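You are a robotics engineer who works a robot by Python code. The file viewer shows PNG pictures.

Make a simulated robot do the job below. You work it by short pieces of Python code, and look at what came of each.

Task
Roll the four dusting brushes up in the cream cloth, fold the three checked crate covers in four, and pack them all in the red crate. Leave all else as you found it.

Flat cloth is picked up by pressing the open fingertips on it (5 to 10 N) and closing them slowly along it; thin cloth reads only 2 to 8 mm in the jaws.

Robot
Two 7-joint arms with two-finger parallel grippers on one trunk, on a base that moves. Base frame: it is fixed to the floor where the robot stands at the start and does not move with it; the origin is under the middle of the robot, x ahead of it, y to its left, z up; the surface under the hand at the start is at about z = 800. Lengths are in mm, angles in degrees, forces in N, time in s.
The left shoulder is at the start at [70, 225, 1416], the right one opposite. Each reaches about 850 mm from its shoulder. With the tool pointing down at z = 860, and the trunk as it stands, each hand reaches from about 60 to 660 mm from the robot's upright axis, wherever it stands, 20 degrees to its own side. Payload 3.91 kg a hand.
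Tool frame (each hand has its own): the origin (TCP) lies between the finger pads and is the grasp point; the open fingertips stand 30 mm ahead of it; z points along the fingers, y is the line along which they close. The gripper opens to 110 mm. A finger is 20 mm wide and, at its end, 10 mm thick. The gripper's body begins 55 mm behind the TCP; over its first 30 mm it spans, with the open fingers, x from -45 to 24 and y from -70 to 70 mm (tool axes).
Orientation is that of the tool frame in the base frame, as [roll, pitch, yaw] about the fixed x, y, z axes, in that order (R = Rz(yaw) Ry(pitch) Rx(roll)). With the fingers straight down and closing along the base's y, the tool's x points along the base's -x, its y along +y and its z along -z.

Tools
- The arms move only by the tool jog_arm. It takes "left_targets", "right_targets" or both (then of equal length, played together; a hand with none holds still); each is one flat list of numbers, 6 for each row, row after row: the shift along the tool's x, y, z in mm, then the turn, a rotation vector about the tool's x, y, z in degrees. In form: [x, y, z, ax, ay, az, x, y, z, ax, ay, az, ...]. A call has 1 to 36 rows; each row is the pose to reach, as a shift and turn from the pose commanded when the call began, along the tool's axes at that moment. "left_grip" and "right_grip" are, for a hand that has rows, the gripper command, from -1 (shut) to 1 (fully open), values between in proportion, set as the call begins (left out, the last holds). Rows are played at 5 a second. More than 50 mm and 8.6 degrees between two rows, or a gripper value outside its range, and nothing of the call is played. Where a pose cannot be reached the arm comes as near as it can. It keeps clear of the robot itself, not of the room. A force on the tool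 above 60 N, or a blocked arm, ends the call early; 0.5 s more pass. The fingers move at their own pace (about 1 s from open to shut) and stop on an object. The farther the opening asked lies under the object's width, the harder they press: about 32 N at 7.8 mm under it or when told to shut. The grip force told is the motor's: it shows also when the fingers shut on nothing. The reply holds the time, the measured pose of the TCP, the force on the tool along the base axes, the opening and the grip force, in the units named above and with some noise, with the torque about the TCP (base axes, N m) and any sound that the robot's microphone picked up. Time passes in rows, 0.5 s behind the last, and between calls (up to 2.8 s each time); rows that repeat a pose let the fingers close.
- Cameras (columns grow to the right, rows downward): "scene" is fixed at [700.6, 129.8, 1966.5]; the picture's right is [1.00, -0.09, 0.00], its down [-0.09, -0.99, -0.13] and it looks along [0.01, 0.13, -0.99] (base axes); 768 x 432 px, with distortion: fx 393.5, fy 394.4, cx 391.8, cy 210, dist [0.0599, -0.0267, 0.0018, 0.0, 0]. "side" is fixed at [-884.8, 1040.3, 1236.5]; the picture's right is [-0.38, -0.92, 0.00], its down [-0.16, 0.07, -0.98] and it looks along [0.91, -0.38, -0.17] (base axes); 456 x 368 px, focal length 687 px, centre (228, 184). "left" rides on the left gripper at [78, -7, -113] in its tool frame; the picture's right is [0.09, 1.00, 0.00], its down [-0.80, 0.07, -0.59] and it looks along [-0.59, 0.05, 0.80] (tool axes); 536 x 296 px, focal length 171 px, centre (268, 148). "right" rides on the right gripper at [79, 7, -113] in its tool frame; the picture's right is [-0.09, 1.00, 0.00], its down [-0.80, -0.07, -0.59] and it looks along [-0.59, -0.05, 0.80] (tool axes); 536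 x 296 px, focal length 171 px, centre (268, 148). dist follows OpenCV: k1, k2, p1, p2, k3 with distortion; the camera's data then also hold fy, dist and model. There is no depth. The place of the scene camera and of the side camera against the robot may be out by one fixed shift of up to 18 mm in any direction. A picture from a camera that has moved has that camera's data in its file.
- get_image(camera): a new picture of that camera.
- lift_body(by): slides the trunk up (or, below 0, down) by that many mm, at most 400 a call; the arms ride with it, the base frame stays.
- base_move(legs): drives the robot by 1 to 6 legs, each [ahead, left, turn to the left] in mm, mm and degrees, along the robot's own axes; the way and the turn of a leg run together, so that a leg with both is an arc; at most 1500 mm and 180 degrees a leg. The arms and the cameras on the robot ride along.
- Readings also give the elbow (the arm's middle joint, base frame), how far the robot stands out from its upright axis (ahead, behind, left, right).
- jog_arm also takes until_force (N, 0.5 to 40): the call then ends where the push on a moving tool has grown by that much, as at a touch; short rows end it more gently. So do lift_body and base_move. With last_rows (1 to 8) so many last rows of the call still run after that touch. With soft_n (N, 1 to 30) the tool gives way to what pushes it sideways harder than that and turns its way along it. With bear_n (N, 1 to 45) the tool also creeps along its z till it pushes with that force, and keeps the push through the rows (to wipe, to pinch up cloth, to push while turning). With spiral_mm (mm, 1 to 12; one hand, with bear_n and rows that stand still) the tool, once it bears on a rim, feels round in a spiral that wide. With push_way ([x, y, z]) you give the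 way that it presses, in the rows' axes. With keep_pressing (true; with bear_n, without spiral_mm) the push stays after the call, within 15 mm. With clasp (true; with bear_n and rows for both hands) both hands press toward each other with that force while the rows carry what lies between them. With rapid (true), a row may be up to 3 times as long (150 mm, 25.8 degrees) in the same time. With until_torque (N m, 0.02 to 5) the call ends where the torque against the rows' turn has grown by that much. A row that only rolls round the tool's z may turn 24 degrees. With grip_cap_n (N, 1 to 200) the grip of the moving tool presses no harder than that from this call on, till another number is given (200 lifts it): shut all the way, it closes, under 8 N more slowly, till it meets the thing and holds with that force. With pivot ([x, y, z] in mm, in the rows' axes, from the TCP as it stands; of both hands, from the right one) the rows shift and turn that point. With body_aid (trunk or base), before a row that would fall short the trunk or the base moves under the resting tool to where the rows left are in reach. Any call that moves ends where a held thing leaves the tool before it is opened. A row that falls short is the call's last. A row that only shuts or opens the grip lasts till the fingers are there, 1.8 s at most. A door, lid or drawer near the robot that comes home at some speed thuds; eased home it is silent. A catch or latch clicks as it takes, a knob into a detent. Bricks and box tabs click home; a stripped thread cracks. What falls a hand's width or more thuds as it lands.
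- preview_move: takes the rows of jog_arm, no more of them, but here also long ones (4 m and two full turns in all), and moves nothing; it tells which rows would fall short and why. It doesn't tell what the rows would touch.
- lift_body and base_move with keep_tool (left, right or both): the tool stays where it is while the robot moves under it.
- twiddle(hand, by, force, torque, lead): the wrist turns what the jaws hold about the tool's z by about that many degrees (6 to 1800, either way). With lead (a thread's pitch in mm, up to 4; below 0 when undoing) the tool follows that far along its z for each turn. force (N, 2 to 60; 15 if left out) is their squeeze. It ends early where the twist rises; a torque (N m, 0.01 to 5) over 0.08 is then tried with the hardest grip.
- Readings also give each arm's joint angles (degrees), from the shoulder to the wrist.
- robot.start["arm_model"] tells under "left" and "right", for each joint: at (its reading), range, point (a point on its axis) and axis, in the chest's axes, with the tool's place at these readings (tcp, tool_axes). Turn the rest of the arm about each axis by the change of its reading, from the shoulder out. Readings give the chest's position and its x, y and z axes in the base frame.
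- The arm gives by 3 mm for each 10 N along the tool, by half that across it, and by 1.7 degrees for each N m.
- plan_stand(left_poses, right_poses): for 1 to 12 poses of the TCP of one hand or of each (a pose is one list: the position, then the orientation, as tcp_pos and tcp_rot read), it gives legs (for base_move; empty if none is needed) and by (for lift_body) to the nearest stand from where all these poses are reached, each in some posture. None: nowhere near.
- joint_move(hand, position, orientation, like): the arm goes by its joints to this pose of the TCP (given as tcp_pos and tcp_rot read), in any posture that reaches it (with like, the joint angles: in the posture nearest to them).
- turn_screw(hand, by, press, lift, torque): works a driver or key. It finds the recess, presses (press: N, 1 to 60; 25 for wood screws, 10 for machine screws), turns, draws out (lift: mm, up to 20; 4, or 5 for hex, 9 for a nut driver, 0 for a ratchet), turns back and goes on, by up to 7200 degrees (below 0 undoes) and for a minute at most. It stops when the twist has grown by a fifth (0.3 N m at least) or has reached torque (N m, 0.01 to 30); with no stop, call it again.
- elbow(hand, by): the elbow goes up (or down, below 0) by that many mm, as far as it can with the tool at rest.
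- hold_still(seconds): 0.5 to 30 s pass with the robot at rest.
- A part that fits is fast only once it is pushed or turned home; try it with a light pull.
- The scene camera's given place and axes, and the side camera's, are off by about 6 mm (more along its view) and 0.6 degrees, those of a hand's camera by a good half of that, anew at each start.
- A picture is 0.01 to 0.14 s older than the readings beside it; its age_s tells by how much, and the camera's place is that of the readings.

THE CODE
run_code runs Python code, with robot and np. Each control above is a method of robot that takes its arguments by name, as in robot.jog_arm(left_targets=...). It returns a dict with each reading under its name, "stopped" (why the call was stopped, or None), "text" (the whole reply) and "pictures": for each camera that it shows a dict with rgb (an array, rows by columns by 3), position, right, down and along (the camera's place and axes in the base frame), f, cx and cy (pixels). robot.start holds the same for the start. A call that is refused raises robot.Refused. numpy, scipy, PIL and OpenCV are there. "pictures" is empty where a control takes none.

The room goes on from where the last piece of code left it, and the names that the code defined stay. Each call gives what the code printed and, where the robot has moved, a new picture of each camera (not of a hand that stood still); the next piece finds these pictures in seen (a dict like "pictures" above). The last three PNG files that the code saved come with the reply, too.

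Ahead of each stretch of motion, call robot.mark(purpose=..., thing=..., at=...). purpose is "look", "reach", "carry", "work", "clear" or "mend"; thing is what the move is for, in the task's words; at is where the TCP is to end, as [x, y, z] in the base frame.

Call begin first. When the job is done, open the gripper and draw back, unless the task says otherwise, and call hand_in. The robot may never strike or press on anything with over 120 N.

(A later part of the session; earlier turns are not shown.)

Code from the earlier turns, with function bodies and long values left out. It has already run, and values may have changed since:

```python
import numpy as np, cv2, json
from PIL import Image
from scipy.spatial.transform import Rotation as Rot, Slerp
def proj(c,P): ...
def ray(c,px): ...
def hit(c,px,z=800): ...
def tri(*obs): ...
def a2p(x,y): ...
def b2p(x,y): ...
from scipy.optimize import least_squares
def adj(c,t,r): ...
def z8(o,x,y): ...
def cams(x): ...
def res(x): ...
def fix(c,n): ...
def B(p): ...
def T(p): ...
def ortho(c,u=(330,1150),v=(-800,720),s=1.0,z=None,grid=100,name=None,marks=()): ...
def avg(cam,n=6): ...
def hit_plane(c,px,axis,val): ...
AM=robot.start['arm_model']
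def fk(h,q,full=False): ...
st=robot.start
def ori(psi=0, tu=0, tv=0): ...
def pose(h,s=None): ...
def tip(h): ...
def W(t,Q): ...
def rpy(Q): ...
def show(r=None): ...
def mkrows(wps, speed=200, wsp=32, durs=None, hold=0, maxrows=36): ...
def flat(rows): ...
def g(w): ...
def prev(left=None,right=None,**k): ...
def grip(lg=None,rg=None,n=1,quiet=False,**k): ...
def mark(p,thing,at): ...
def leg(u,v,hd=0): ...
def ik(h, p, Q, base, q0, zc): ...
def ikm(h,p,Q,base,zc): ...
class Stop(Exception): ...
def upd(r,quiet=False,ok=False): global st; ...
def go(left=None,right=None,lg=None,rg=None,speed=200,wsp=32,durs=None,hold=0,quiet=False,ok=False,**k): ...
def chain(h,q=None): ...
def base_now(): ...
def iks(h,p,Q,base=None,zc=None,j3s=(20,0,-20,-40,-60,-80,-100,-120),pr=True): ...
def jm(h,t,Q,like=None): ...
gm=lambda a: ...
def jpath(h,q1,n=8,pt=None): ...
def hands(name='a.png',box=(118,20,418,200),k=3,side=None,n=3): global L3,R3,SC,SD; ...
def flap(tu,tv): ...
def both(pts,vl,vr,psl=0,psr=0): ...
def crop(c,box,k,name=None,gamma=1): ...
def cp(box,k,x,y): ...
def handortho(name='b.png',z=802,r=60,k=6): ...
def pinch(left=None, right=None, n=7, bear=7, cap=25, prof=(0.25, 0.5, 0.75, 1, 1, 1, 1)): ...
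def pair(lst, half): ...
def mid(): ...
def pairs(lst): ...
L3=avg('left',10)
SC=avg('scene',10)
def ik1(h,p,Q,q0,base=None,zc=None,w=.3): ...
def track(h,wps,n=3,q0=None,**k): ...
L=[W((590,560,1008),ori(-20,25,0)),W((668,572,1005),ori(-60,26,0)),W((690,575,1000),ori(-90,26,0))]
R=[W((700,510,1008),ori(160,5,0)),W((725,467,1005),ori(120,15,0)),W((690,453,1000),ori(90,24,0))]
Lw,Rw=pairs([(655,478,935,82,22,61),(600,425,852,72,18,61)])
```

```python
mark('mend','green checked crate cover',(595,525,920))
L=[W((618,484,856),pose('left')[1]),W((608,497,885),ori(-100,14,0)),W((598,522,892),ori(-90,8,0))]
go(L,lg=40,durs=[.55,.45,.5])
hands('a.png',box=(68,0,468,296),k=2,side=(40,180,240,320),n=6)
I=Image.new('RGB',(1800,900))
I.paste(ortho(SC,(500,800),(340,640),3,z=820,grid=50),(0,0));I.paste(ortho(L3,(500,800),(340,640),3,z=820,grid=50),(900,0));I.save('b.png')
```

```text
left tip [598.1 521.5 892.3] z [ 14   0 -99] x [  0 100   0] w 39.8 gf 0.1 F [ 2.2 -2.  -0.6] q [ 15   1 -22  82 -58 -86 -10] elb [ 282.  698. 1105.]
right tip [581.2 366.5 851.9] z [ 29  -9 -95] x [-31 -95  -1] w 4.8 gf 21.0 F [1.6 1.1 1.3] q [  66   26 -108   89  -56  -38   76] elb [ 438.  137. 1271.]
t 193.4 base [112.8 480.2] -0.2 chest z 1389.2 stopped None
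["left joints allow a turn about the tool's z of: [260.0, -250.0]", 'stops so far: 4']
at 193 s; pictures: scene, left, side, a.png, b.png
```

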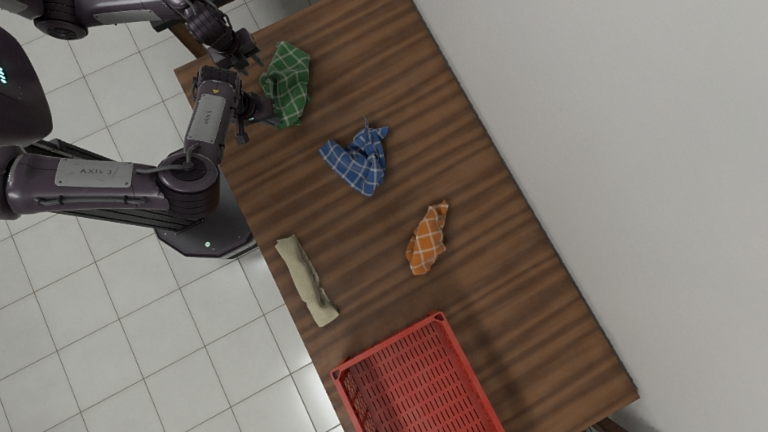

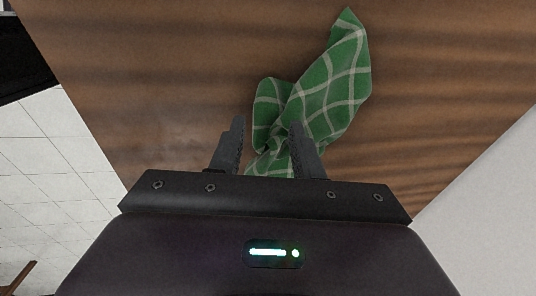

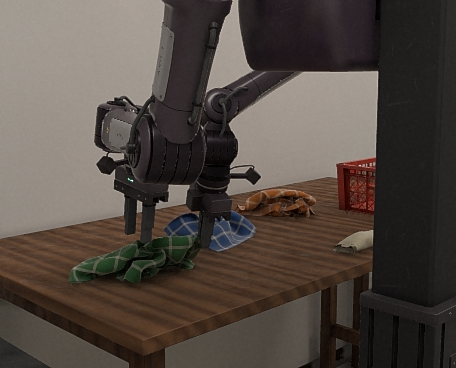

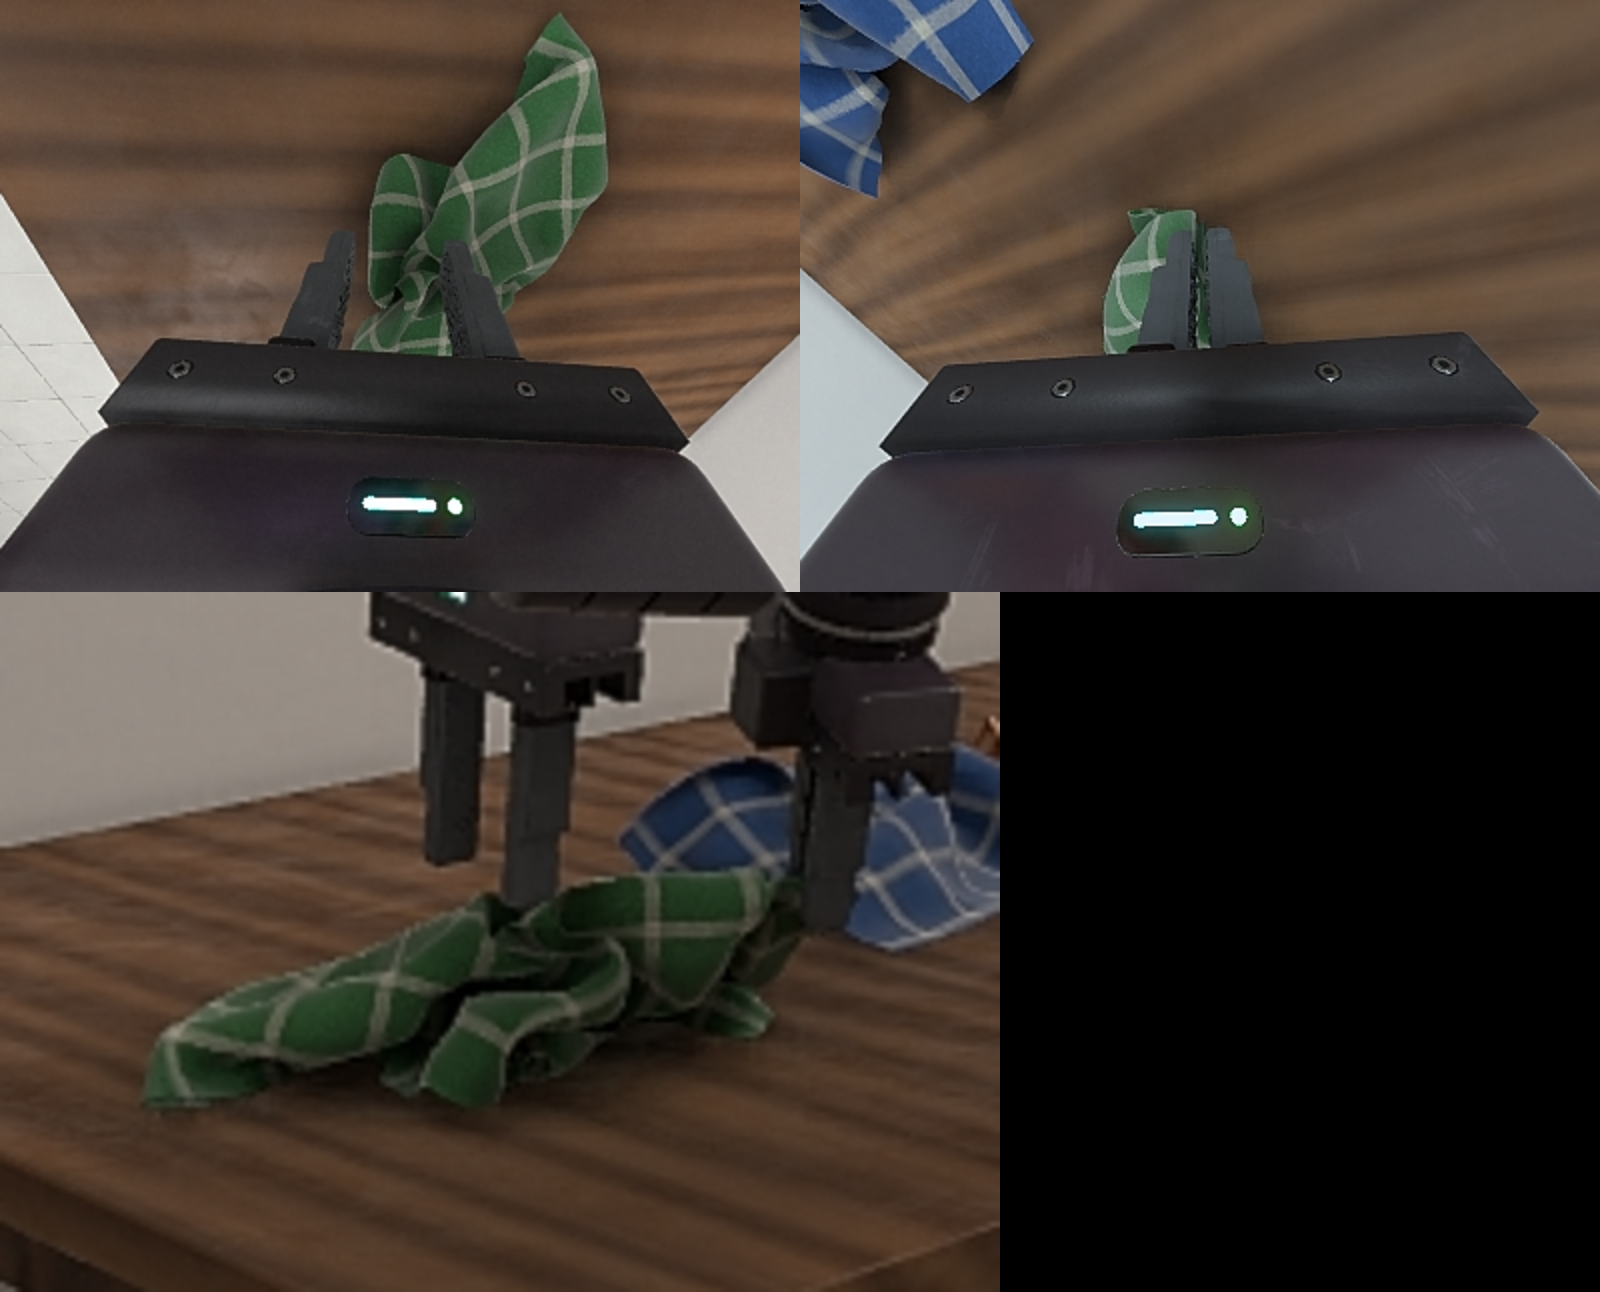

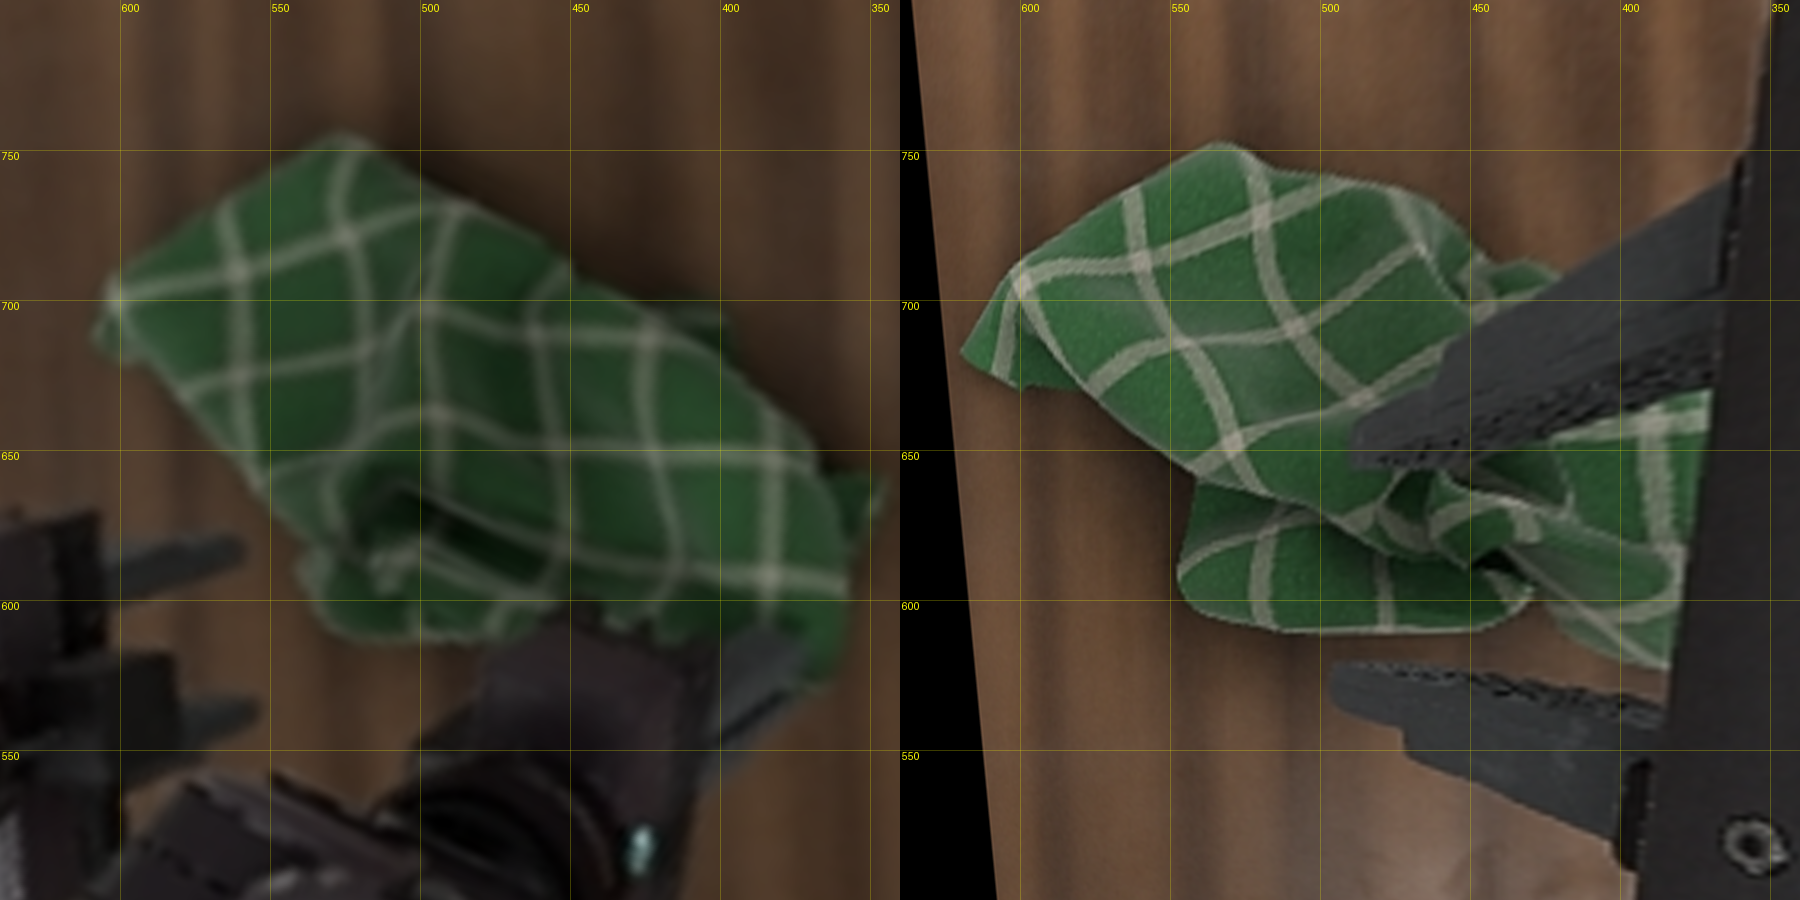

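```python
L3=avg('left',10);SD=avg('side',12)
I=Image.new('RGB',(1800,900))
I.paste(crop(L3,(240,68,315,158),10,gamma=.6),(0,0));I.paste(crop(SD,(108,240,178,290),15,gamma=.55),(750,0));I.save('a.png')
for a,b in (((254,100),(141,269.6)),((254,80),(133,283))):
    p,e=tri((L3,a),(SD,b));print(T(p),e)
```

```text
[589.4 520.5 829. ] [0.9, 0.9]
[590.8 538.6 806.3] [0.5, 0.5]
at 193 s; pictures: a.png
```

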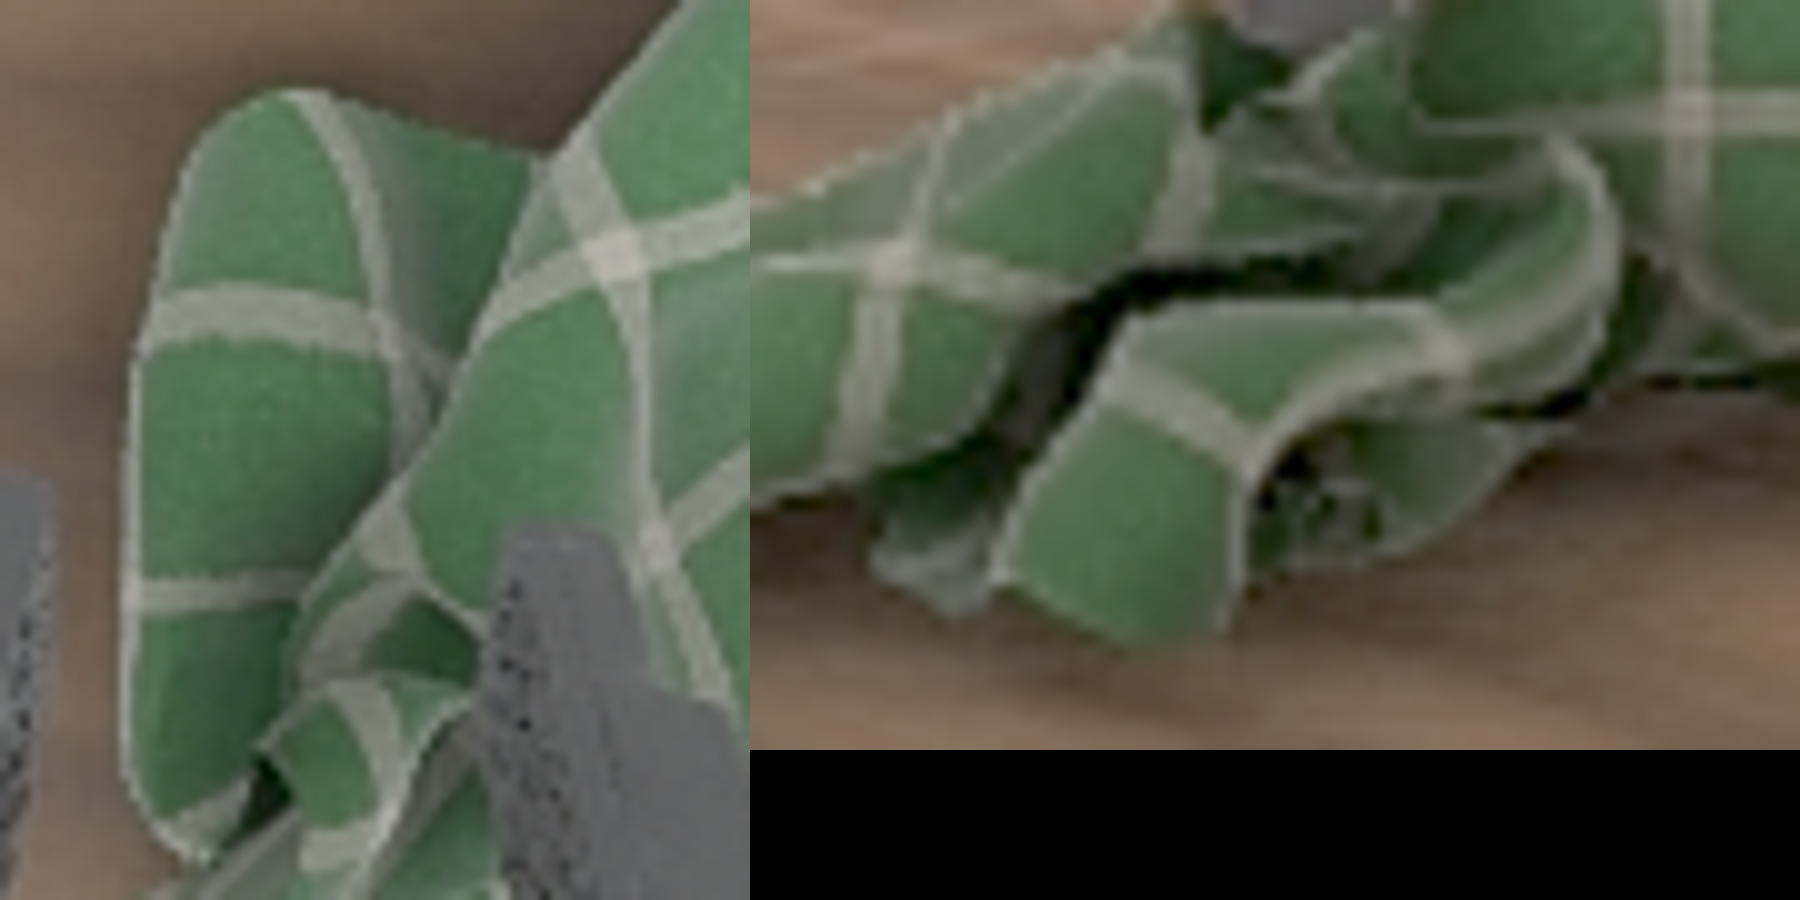

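```python
Q=ori(-90,45,0)
L=[W((566,520,864),ori(-90,38,0)),W((608,519,823),Q)]
mark('mend','green checked crate cover',(587,519,844))
go(L,lg=38,speed=[120,70],wsp=38)
hands('a.png',side=(90,200,230,300))
```

```text
left tip [608.  519.5 822.4] z [ 70   0 -71] x [  0 100   0] w 36.7 gf 0.2 F [-0.2 -4.1  0.8] q [  41   24 -104   83   19  -59   -3] elb [ 366.  810. 1174.]
right tip [581.2 366.8 851.8] z [ 29  -9 -95] x [-31 -95  -1] w 4.8 gf 21.6 F [ 0.7  0.4 -0.1] q [  67   26 -109   89  -55  -38   77] elb [ 439.  138. 1274.]
t 195.8 base [112.8 480.2] -0.2 chest z 1388.9 stopped None
["left joints allow a turn about the tool's z of: [260.0, -220.0]", 'stops so far: 4']
at 196 s; pictures: scene, left, side, a.png
```

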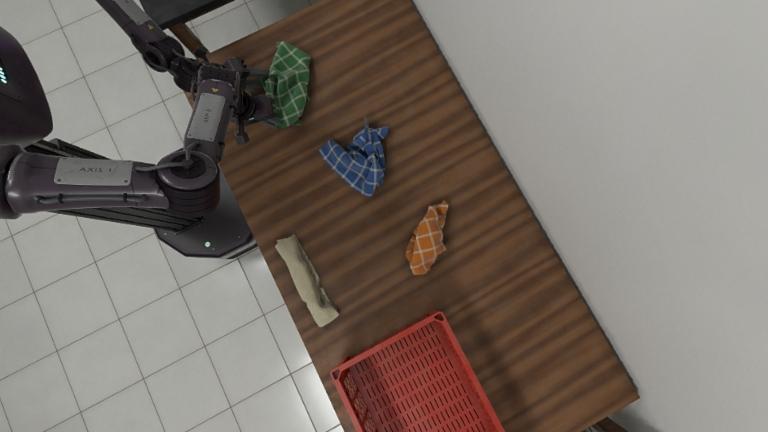

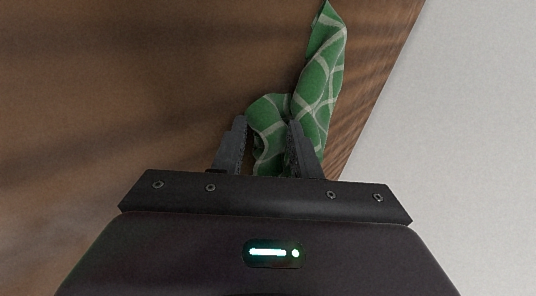

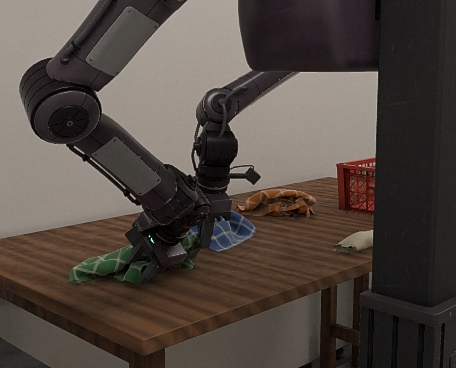

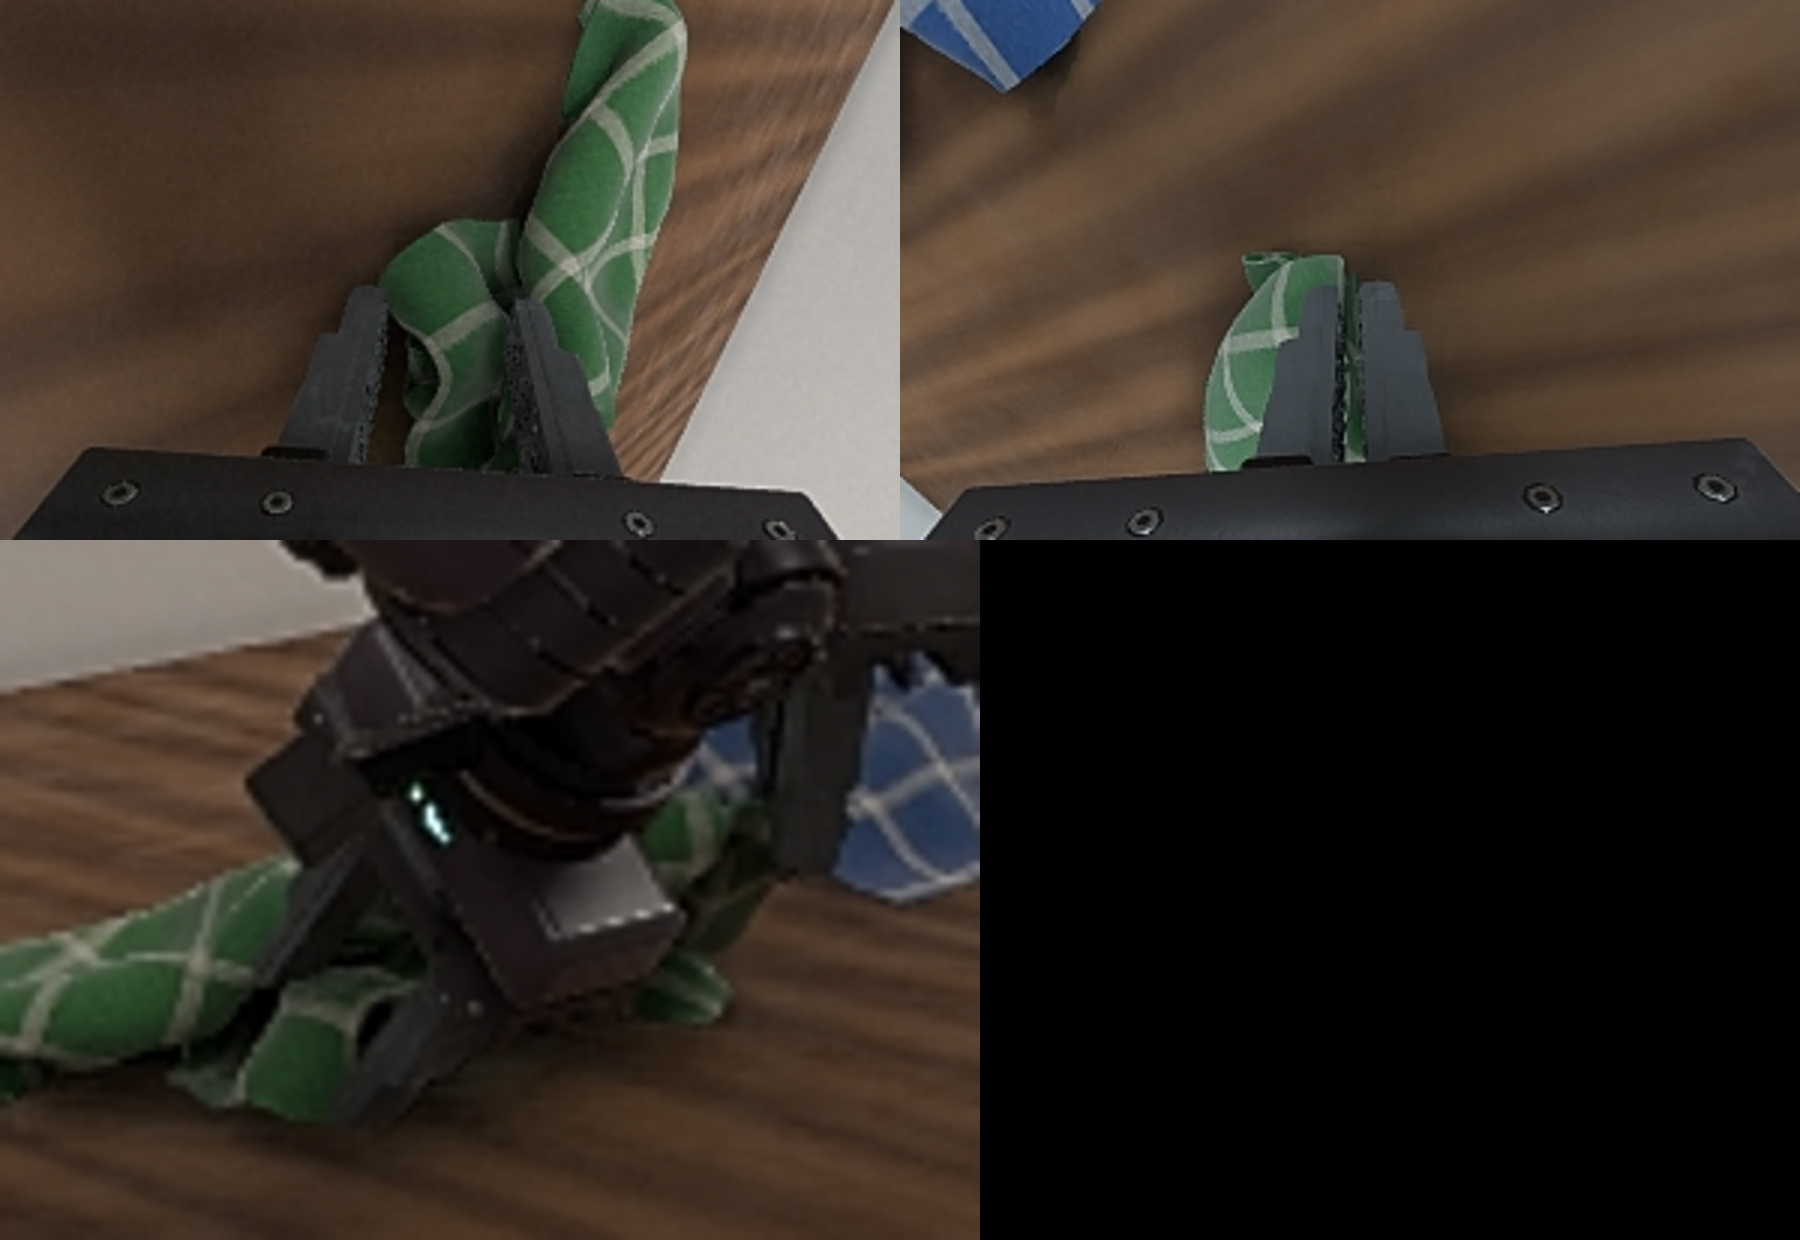

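```python
grip(lg=-10 if False else 0,grip_cap_n=25)
print(g(0))
assert st['left_grip_width']>1.2
L=[W((612,560,900),ori(-90,35,0)),W((660,615,1035),ori(-90,20,0))]
R=[W((600,370,915),ori(80,18,0)),W((660,372,1035),ori(90,18,0))]
mark('mend','green checked crate cover',(650,615,1063))
go(L,R,speed=170)
hands('a.png',box=(68,0,468,296),k=2,side=(0,100,280,340))
```

```text
left tip [608.5 519.6 823. ] z [ 70   0 -71] x [  0 100   0] w 2.9 gf 32.4 F [ 1.1 -2.9  0. ] q [  41   24 -105   83   19  -59   -3] elb [ 367.  808. 1174.]
right tip [581.1 366.7 851.9] z [ 29  -9 -95] x [-31 -95  -1] w 4.8 gf 20.5 F [ 0.4  0.5 -0.3] q [  67   26 -109   89  -55  -38   77] elb [ 439.  138. 1274.]
t 197.6 base [112.8 480.2] -0.2 chest z 1388.9 stopped None
["left joints allow a turn about the tool's z of: [260.0, -220.0]", 'stops so far: 4']
-1.0
left tip [ 659.1  614.2 1034.9] z [ 34   0 -94] x [  0 100  -1] w 2.9 gf 32.0 F [ 1.7 -4.3 -2.2] q [ 11  -3  -7 106 -27 -98 -56] elb [ 264.  685. 1099.]
right tip [ 659.7  373.6 1035.6] z [ 31   0 -95] x [   0 -100    0] w 4.8 gf 21.0 F [ 0.5  0.7 -1.1] q [  88   31 -100   96  -71  -20   64] elb [ 454.  116. 1376.]
t 200.8 base [112.8 480.2] -0.2 chest z 1388.6 stopped None
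["left joints allow a turn about the tool's z of: [70.0, -40.0]", "right joints allow a turn about the tool's z of: [110.0, -250.0]", 'stops so far: 4']
at 202 s; pictures: scene, right, left, side, a.png
```

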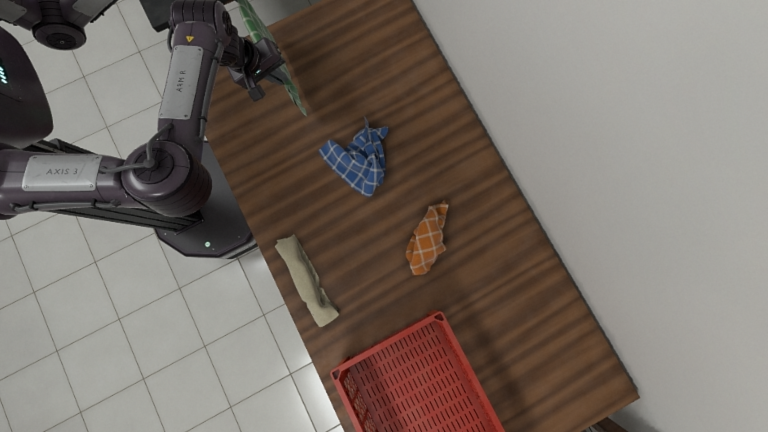

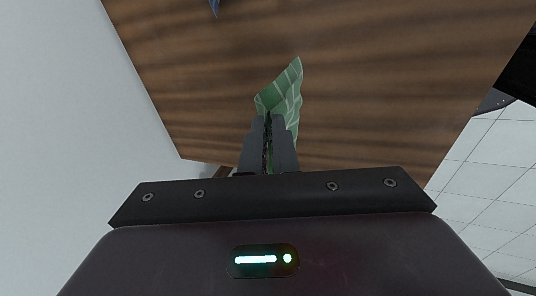

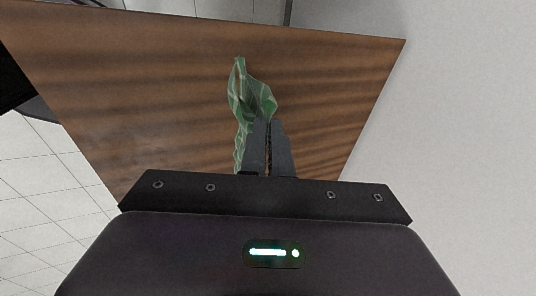

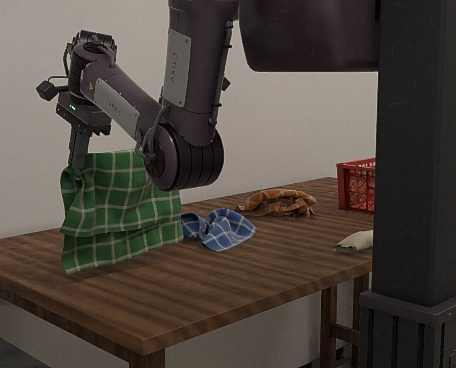

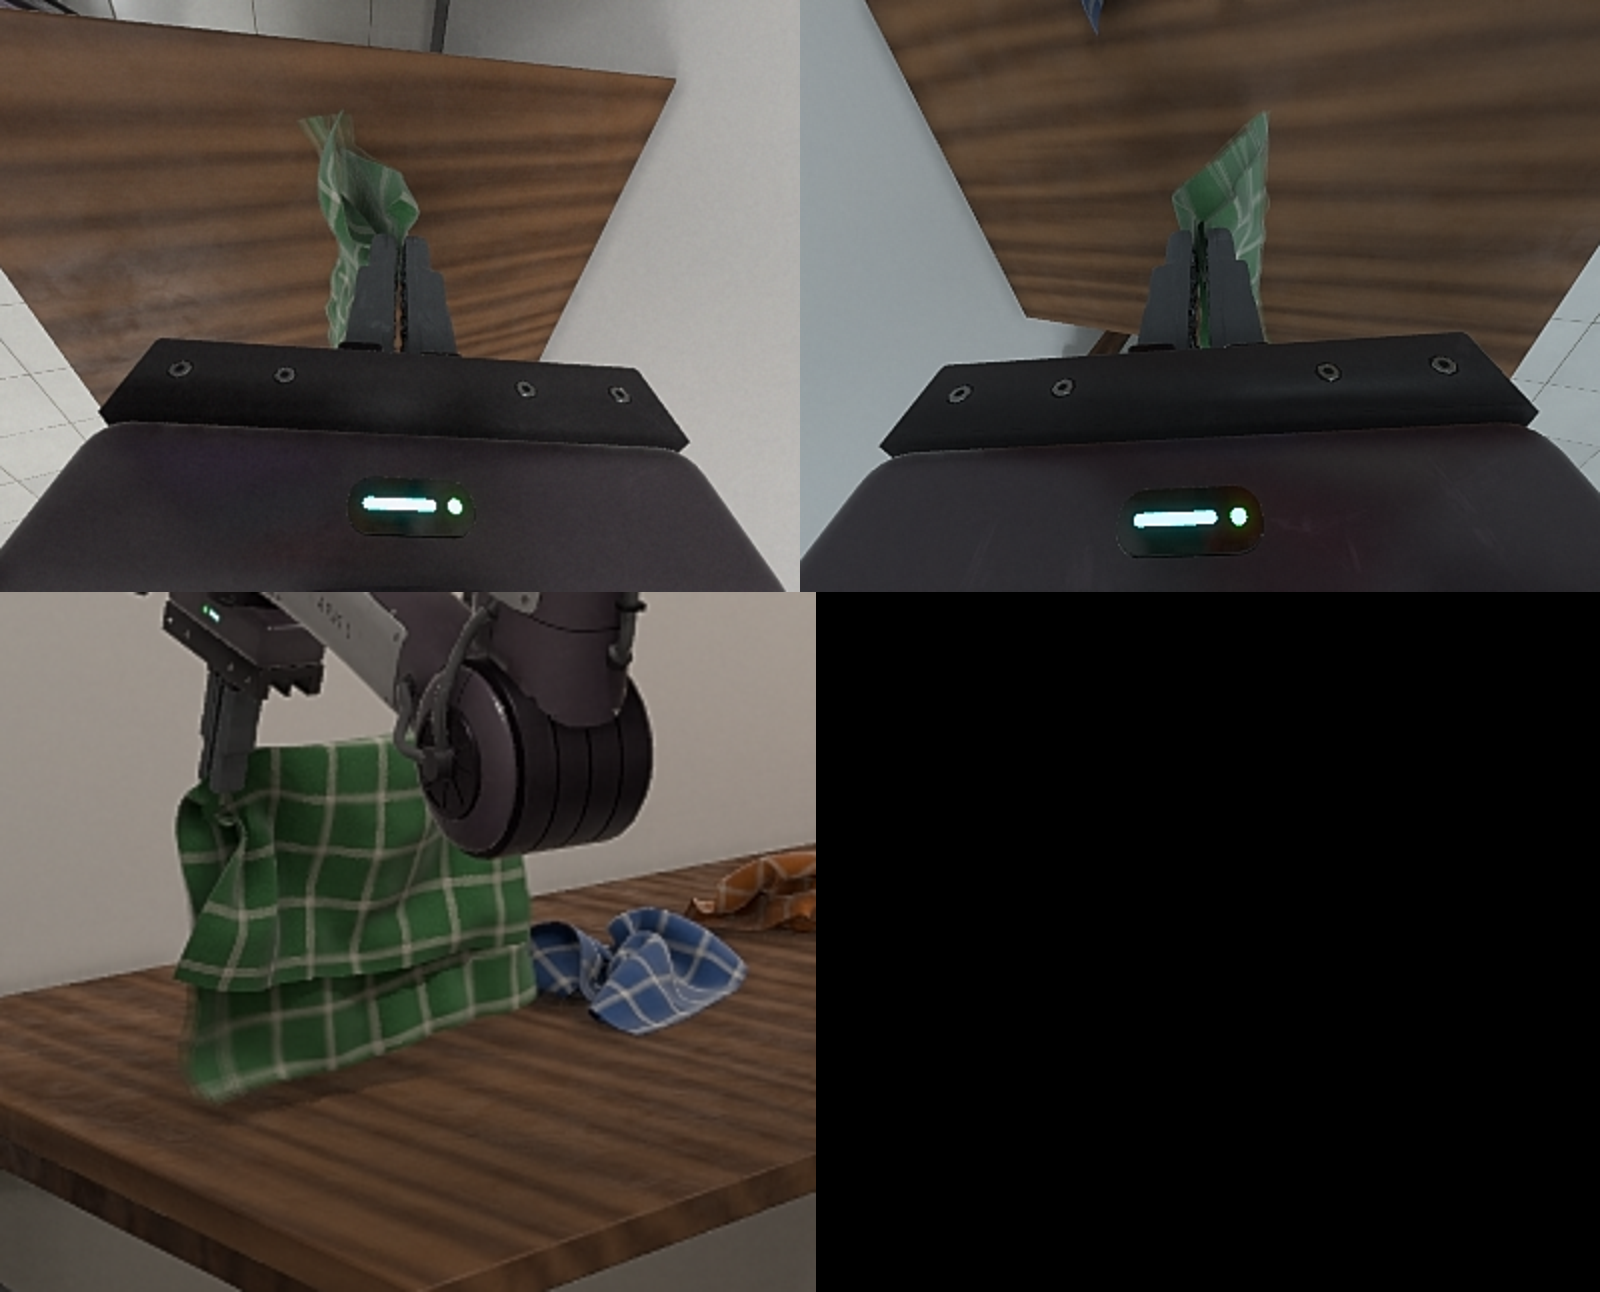

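```python
Lw,Rw=pairs([(622,540,1048,48,10,121),(575,605,1042,0,4,121)])
q=track('left',Lw,2);q=track('right',Rw,2)
r=prev(Lw,Rw,wsp=38)
crop(avg('side',1),(40,130,220,290),7,'a.png',gamma=.7)
```

```text
l [  20  -11    6   95  -35 -103  -81] 0.0 [ 304.  645. 1120.]
l [  31  -14   15   83  -40 -109 -101] 0.0 [ 349.  633. 1149.]
l [  34  -16   18   78  -48 -113 -117] 0.0 [ 362.  624. 1161.]
l [  35  -16   13   75  -42 -114 -142] 0.0 [ 366.  627. 1163.]
r [ 87  22 -98  97 -83 -18  97] 0.0 [ 467.  159. 1372.]
r [  94   12 -104  100  -83   -6  130] 0.0 [ 479.  208. 1405.]
r [  93   -2 -103   94  -83    0  161] 0.0 [ 481.  280. 1403.]
r [  87  -15 -101   72  -83    5  171] 52.7 [ 466.  351. 1373.]
14 rows: left hand would fall short: row 12 (row 12: the arm would meet the other arm; short by 3.0 mm and 4.0 degrees; another posture of the arm reaches the last pose; with body_aid the robot looks for a place from which the rows are in reach)
right hand would fall short: row 11, 12, 13, 14 (row 11: the arm would meet the other arm; short by 19.0 mm and 5.0 degrees; the last pose is in reach with the trunk moved by -150.0 mm; with body_aid the robot looks for a place from which the rows are in reach)
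at 203 s; pictures: scene, side, a.png
```

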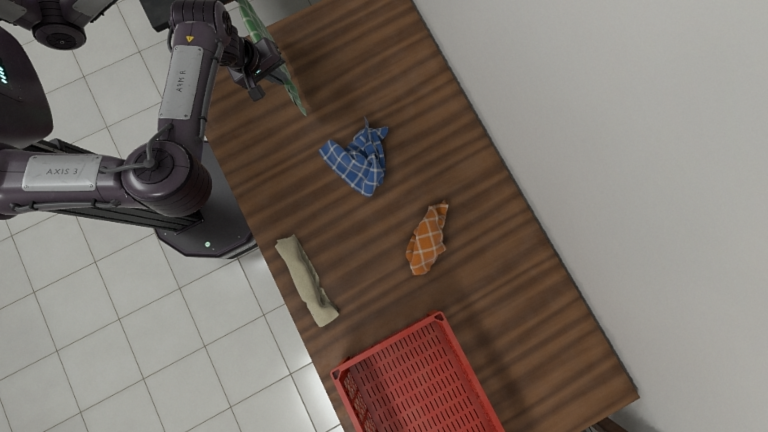

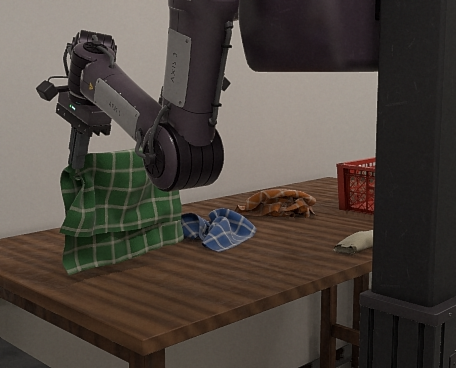

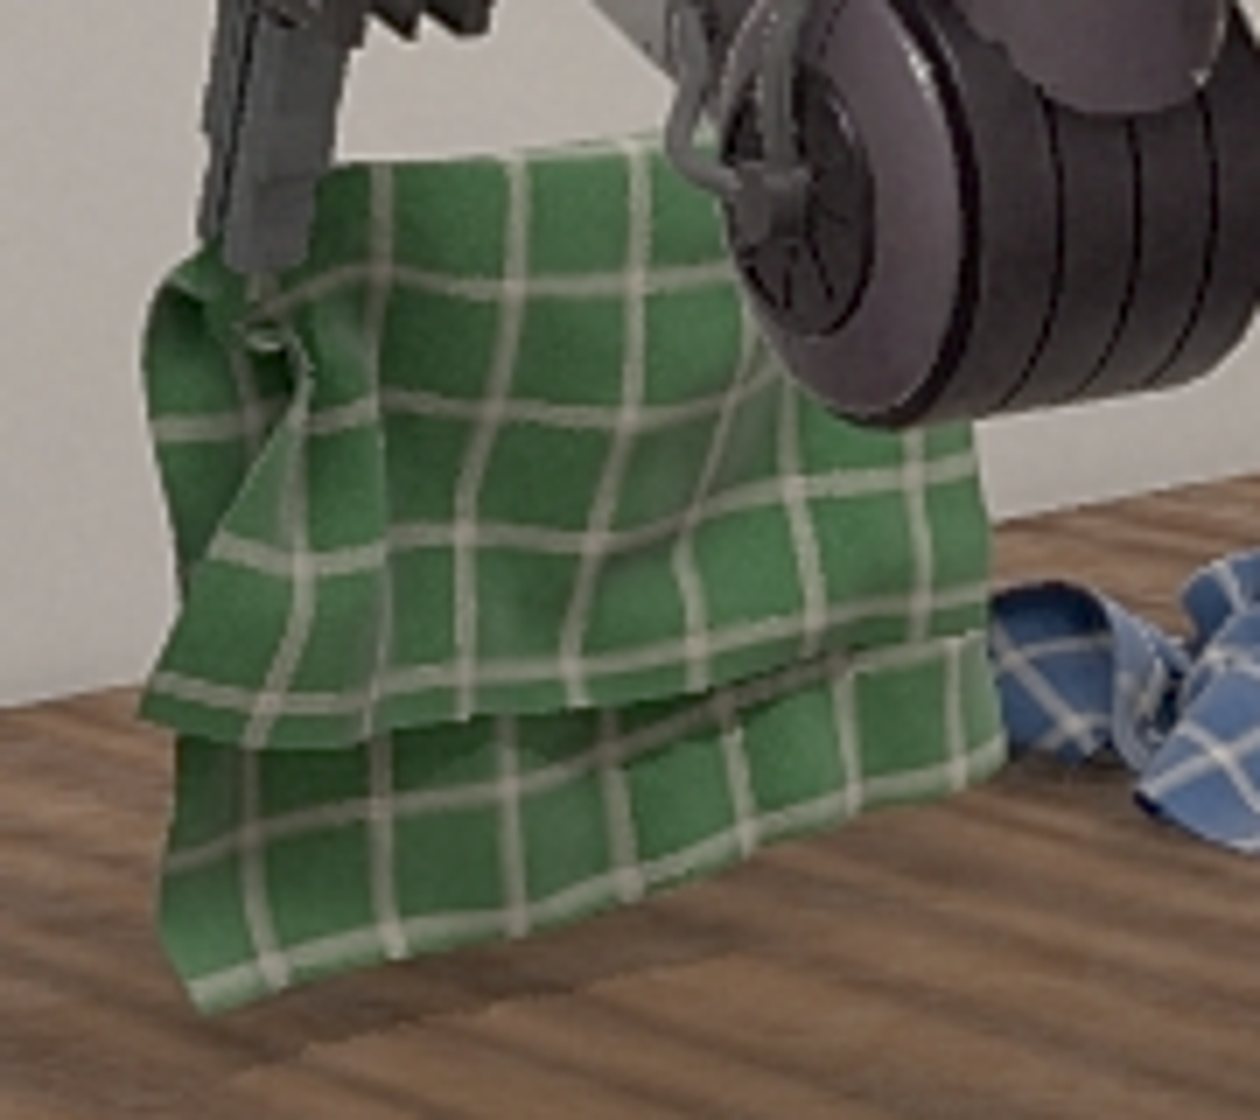

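```python
L,R=both([(628,1000,20),(530,900,30),(440,821,38)],615,372,-90,90)
mark('mend','green checked crate cover',(421,615,845))
go(L,R,speed=[150,170,150])
L,R=both([(439,822,38),(428,845,32),(455,868,12)],615,372,-90,90)
go(L,R,lg=38,rg=38,durs=[.6,.4,.65])
hands('a.png',box=(68,0,468,296),k=2,side=(0,170,280,340))
handortho('b.png',z=806,r=110,k=4)
```

```text
left tip [438.6 616.3 821.2] z [ 62   0 -79] x [  0 100   1] w 2.9 gf 32.3 F [ 2.6 -6.   1. ] q [  0  43 -80 106  49 -46 -49] elb [ 189.  893. 1156.]
right tip [439.4 371.7 820.2] z [ 61   0 -79] x [   0 -100    0] w 4.8 gf 21.1 F [2.3 4.3 1. ] q [  66   18 -147  107   -6  -74   59] elb [ 443.  170. 1257.]
t 206.2 base [112.8 480.2] -0.2 chest z 1388.7 stopped None
["left joints allow a turn about the tool's z of: [190.0, -270.0]", "right joints allow a turn about the tool's z of: [270.0, -230.0]", 'stops so far: 4']
left tip [457.  615.3 867.2] z [ 20   0 -98] x [  0 100   0] w 37.8 gf 0.1 F [ 0.2  0.1 -2. ] q [-18  22 -22 115 -30 -77 -31] elb [ 115.  807. 1116.]
right tip [456.5 371.6 867.8] z [ 21   0 -98] x [   0 -100    0] w 37.8 gf 0.1 F [-0.8  0.4 -0.3] q [ 48  39 -92 110 -63 -51  58] elb [ 368.   79. 1224.]
t 209.2 base [112.8 480.2] -0.2 chest z 1388.4 stopped None
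["left joints allow a turn about the tool's z of: [250.0, -200.0]", "right joints allow a turn about the tool's z of: [300.0, -260.0]", 'stops so far: 4']
at 209 s; pictures: scene, right, left, side, a.png, b.png
```

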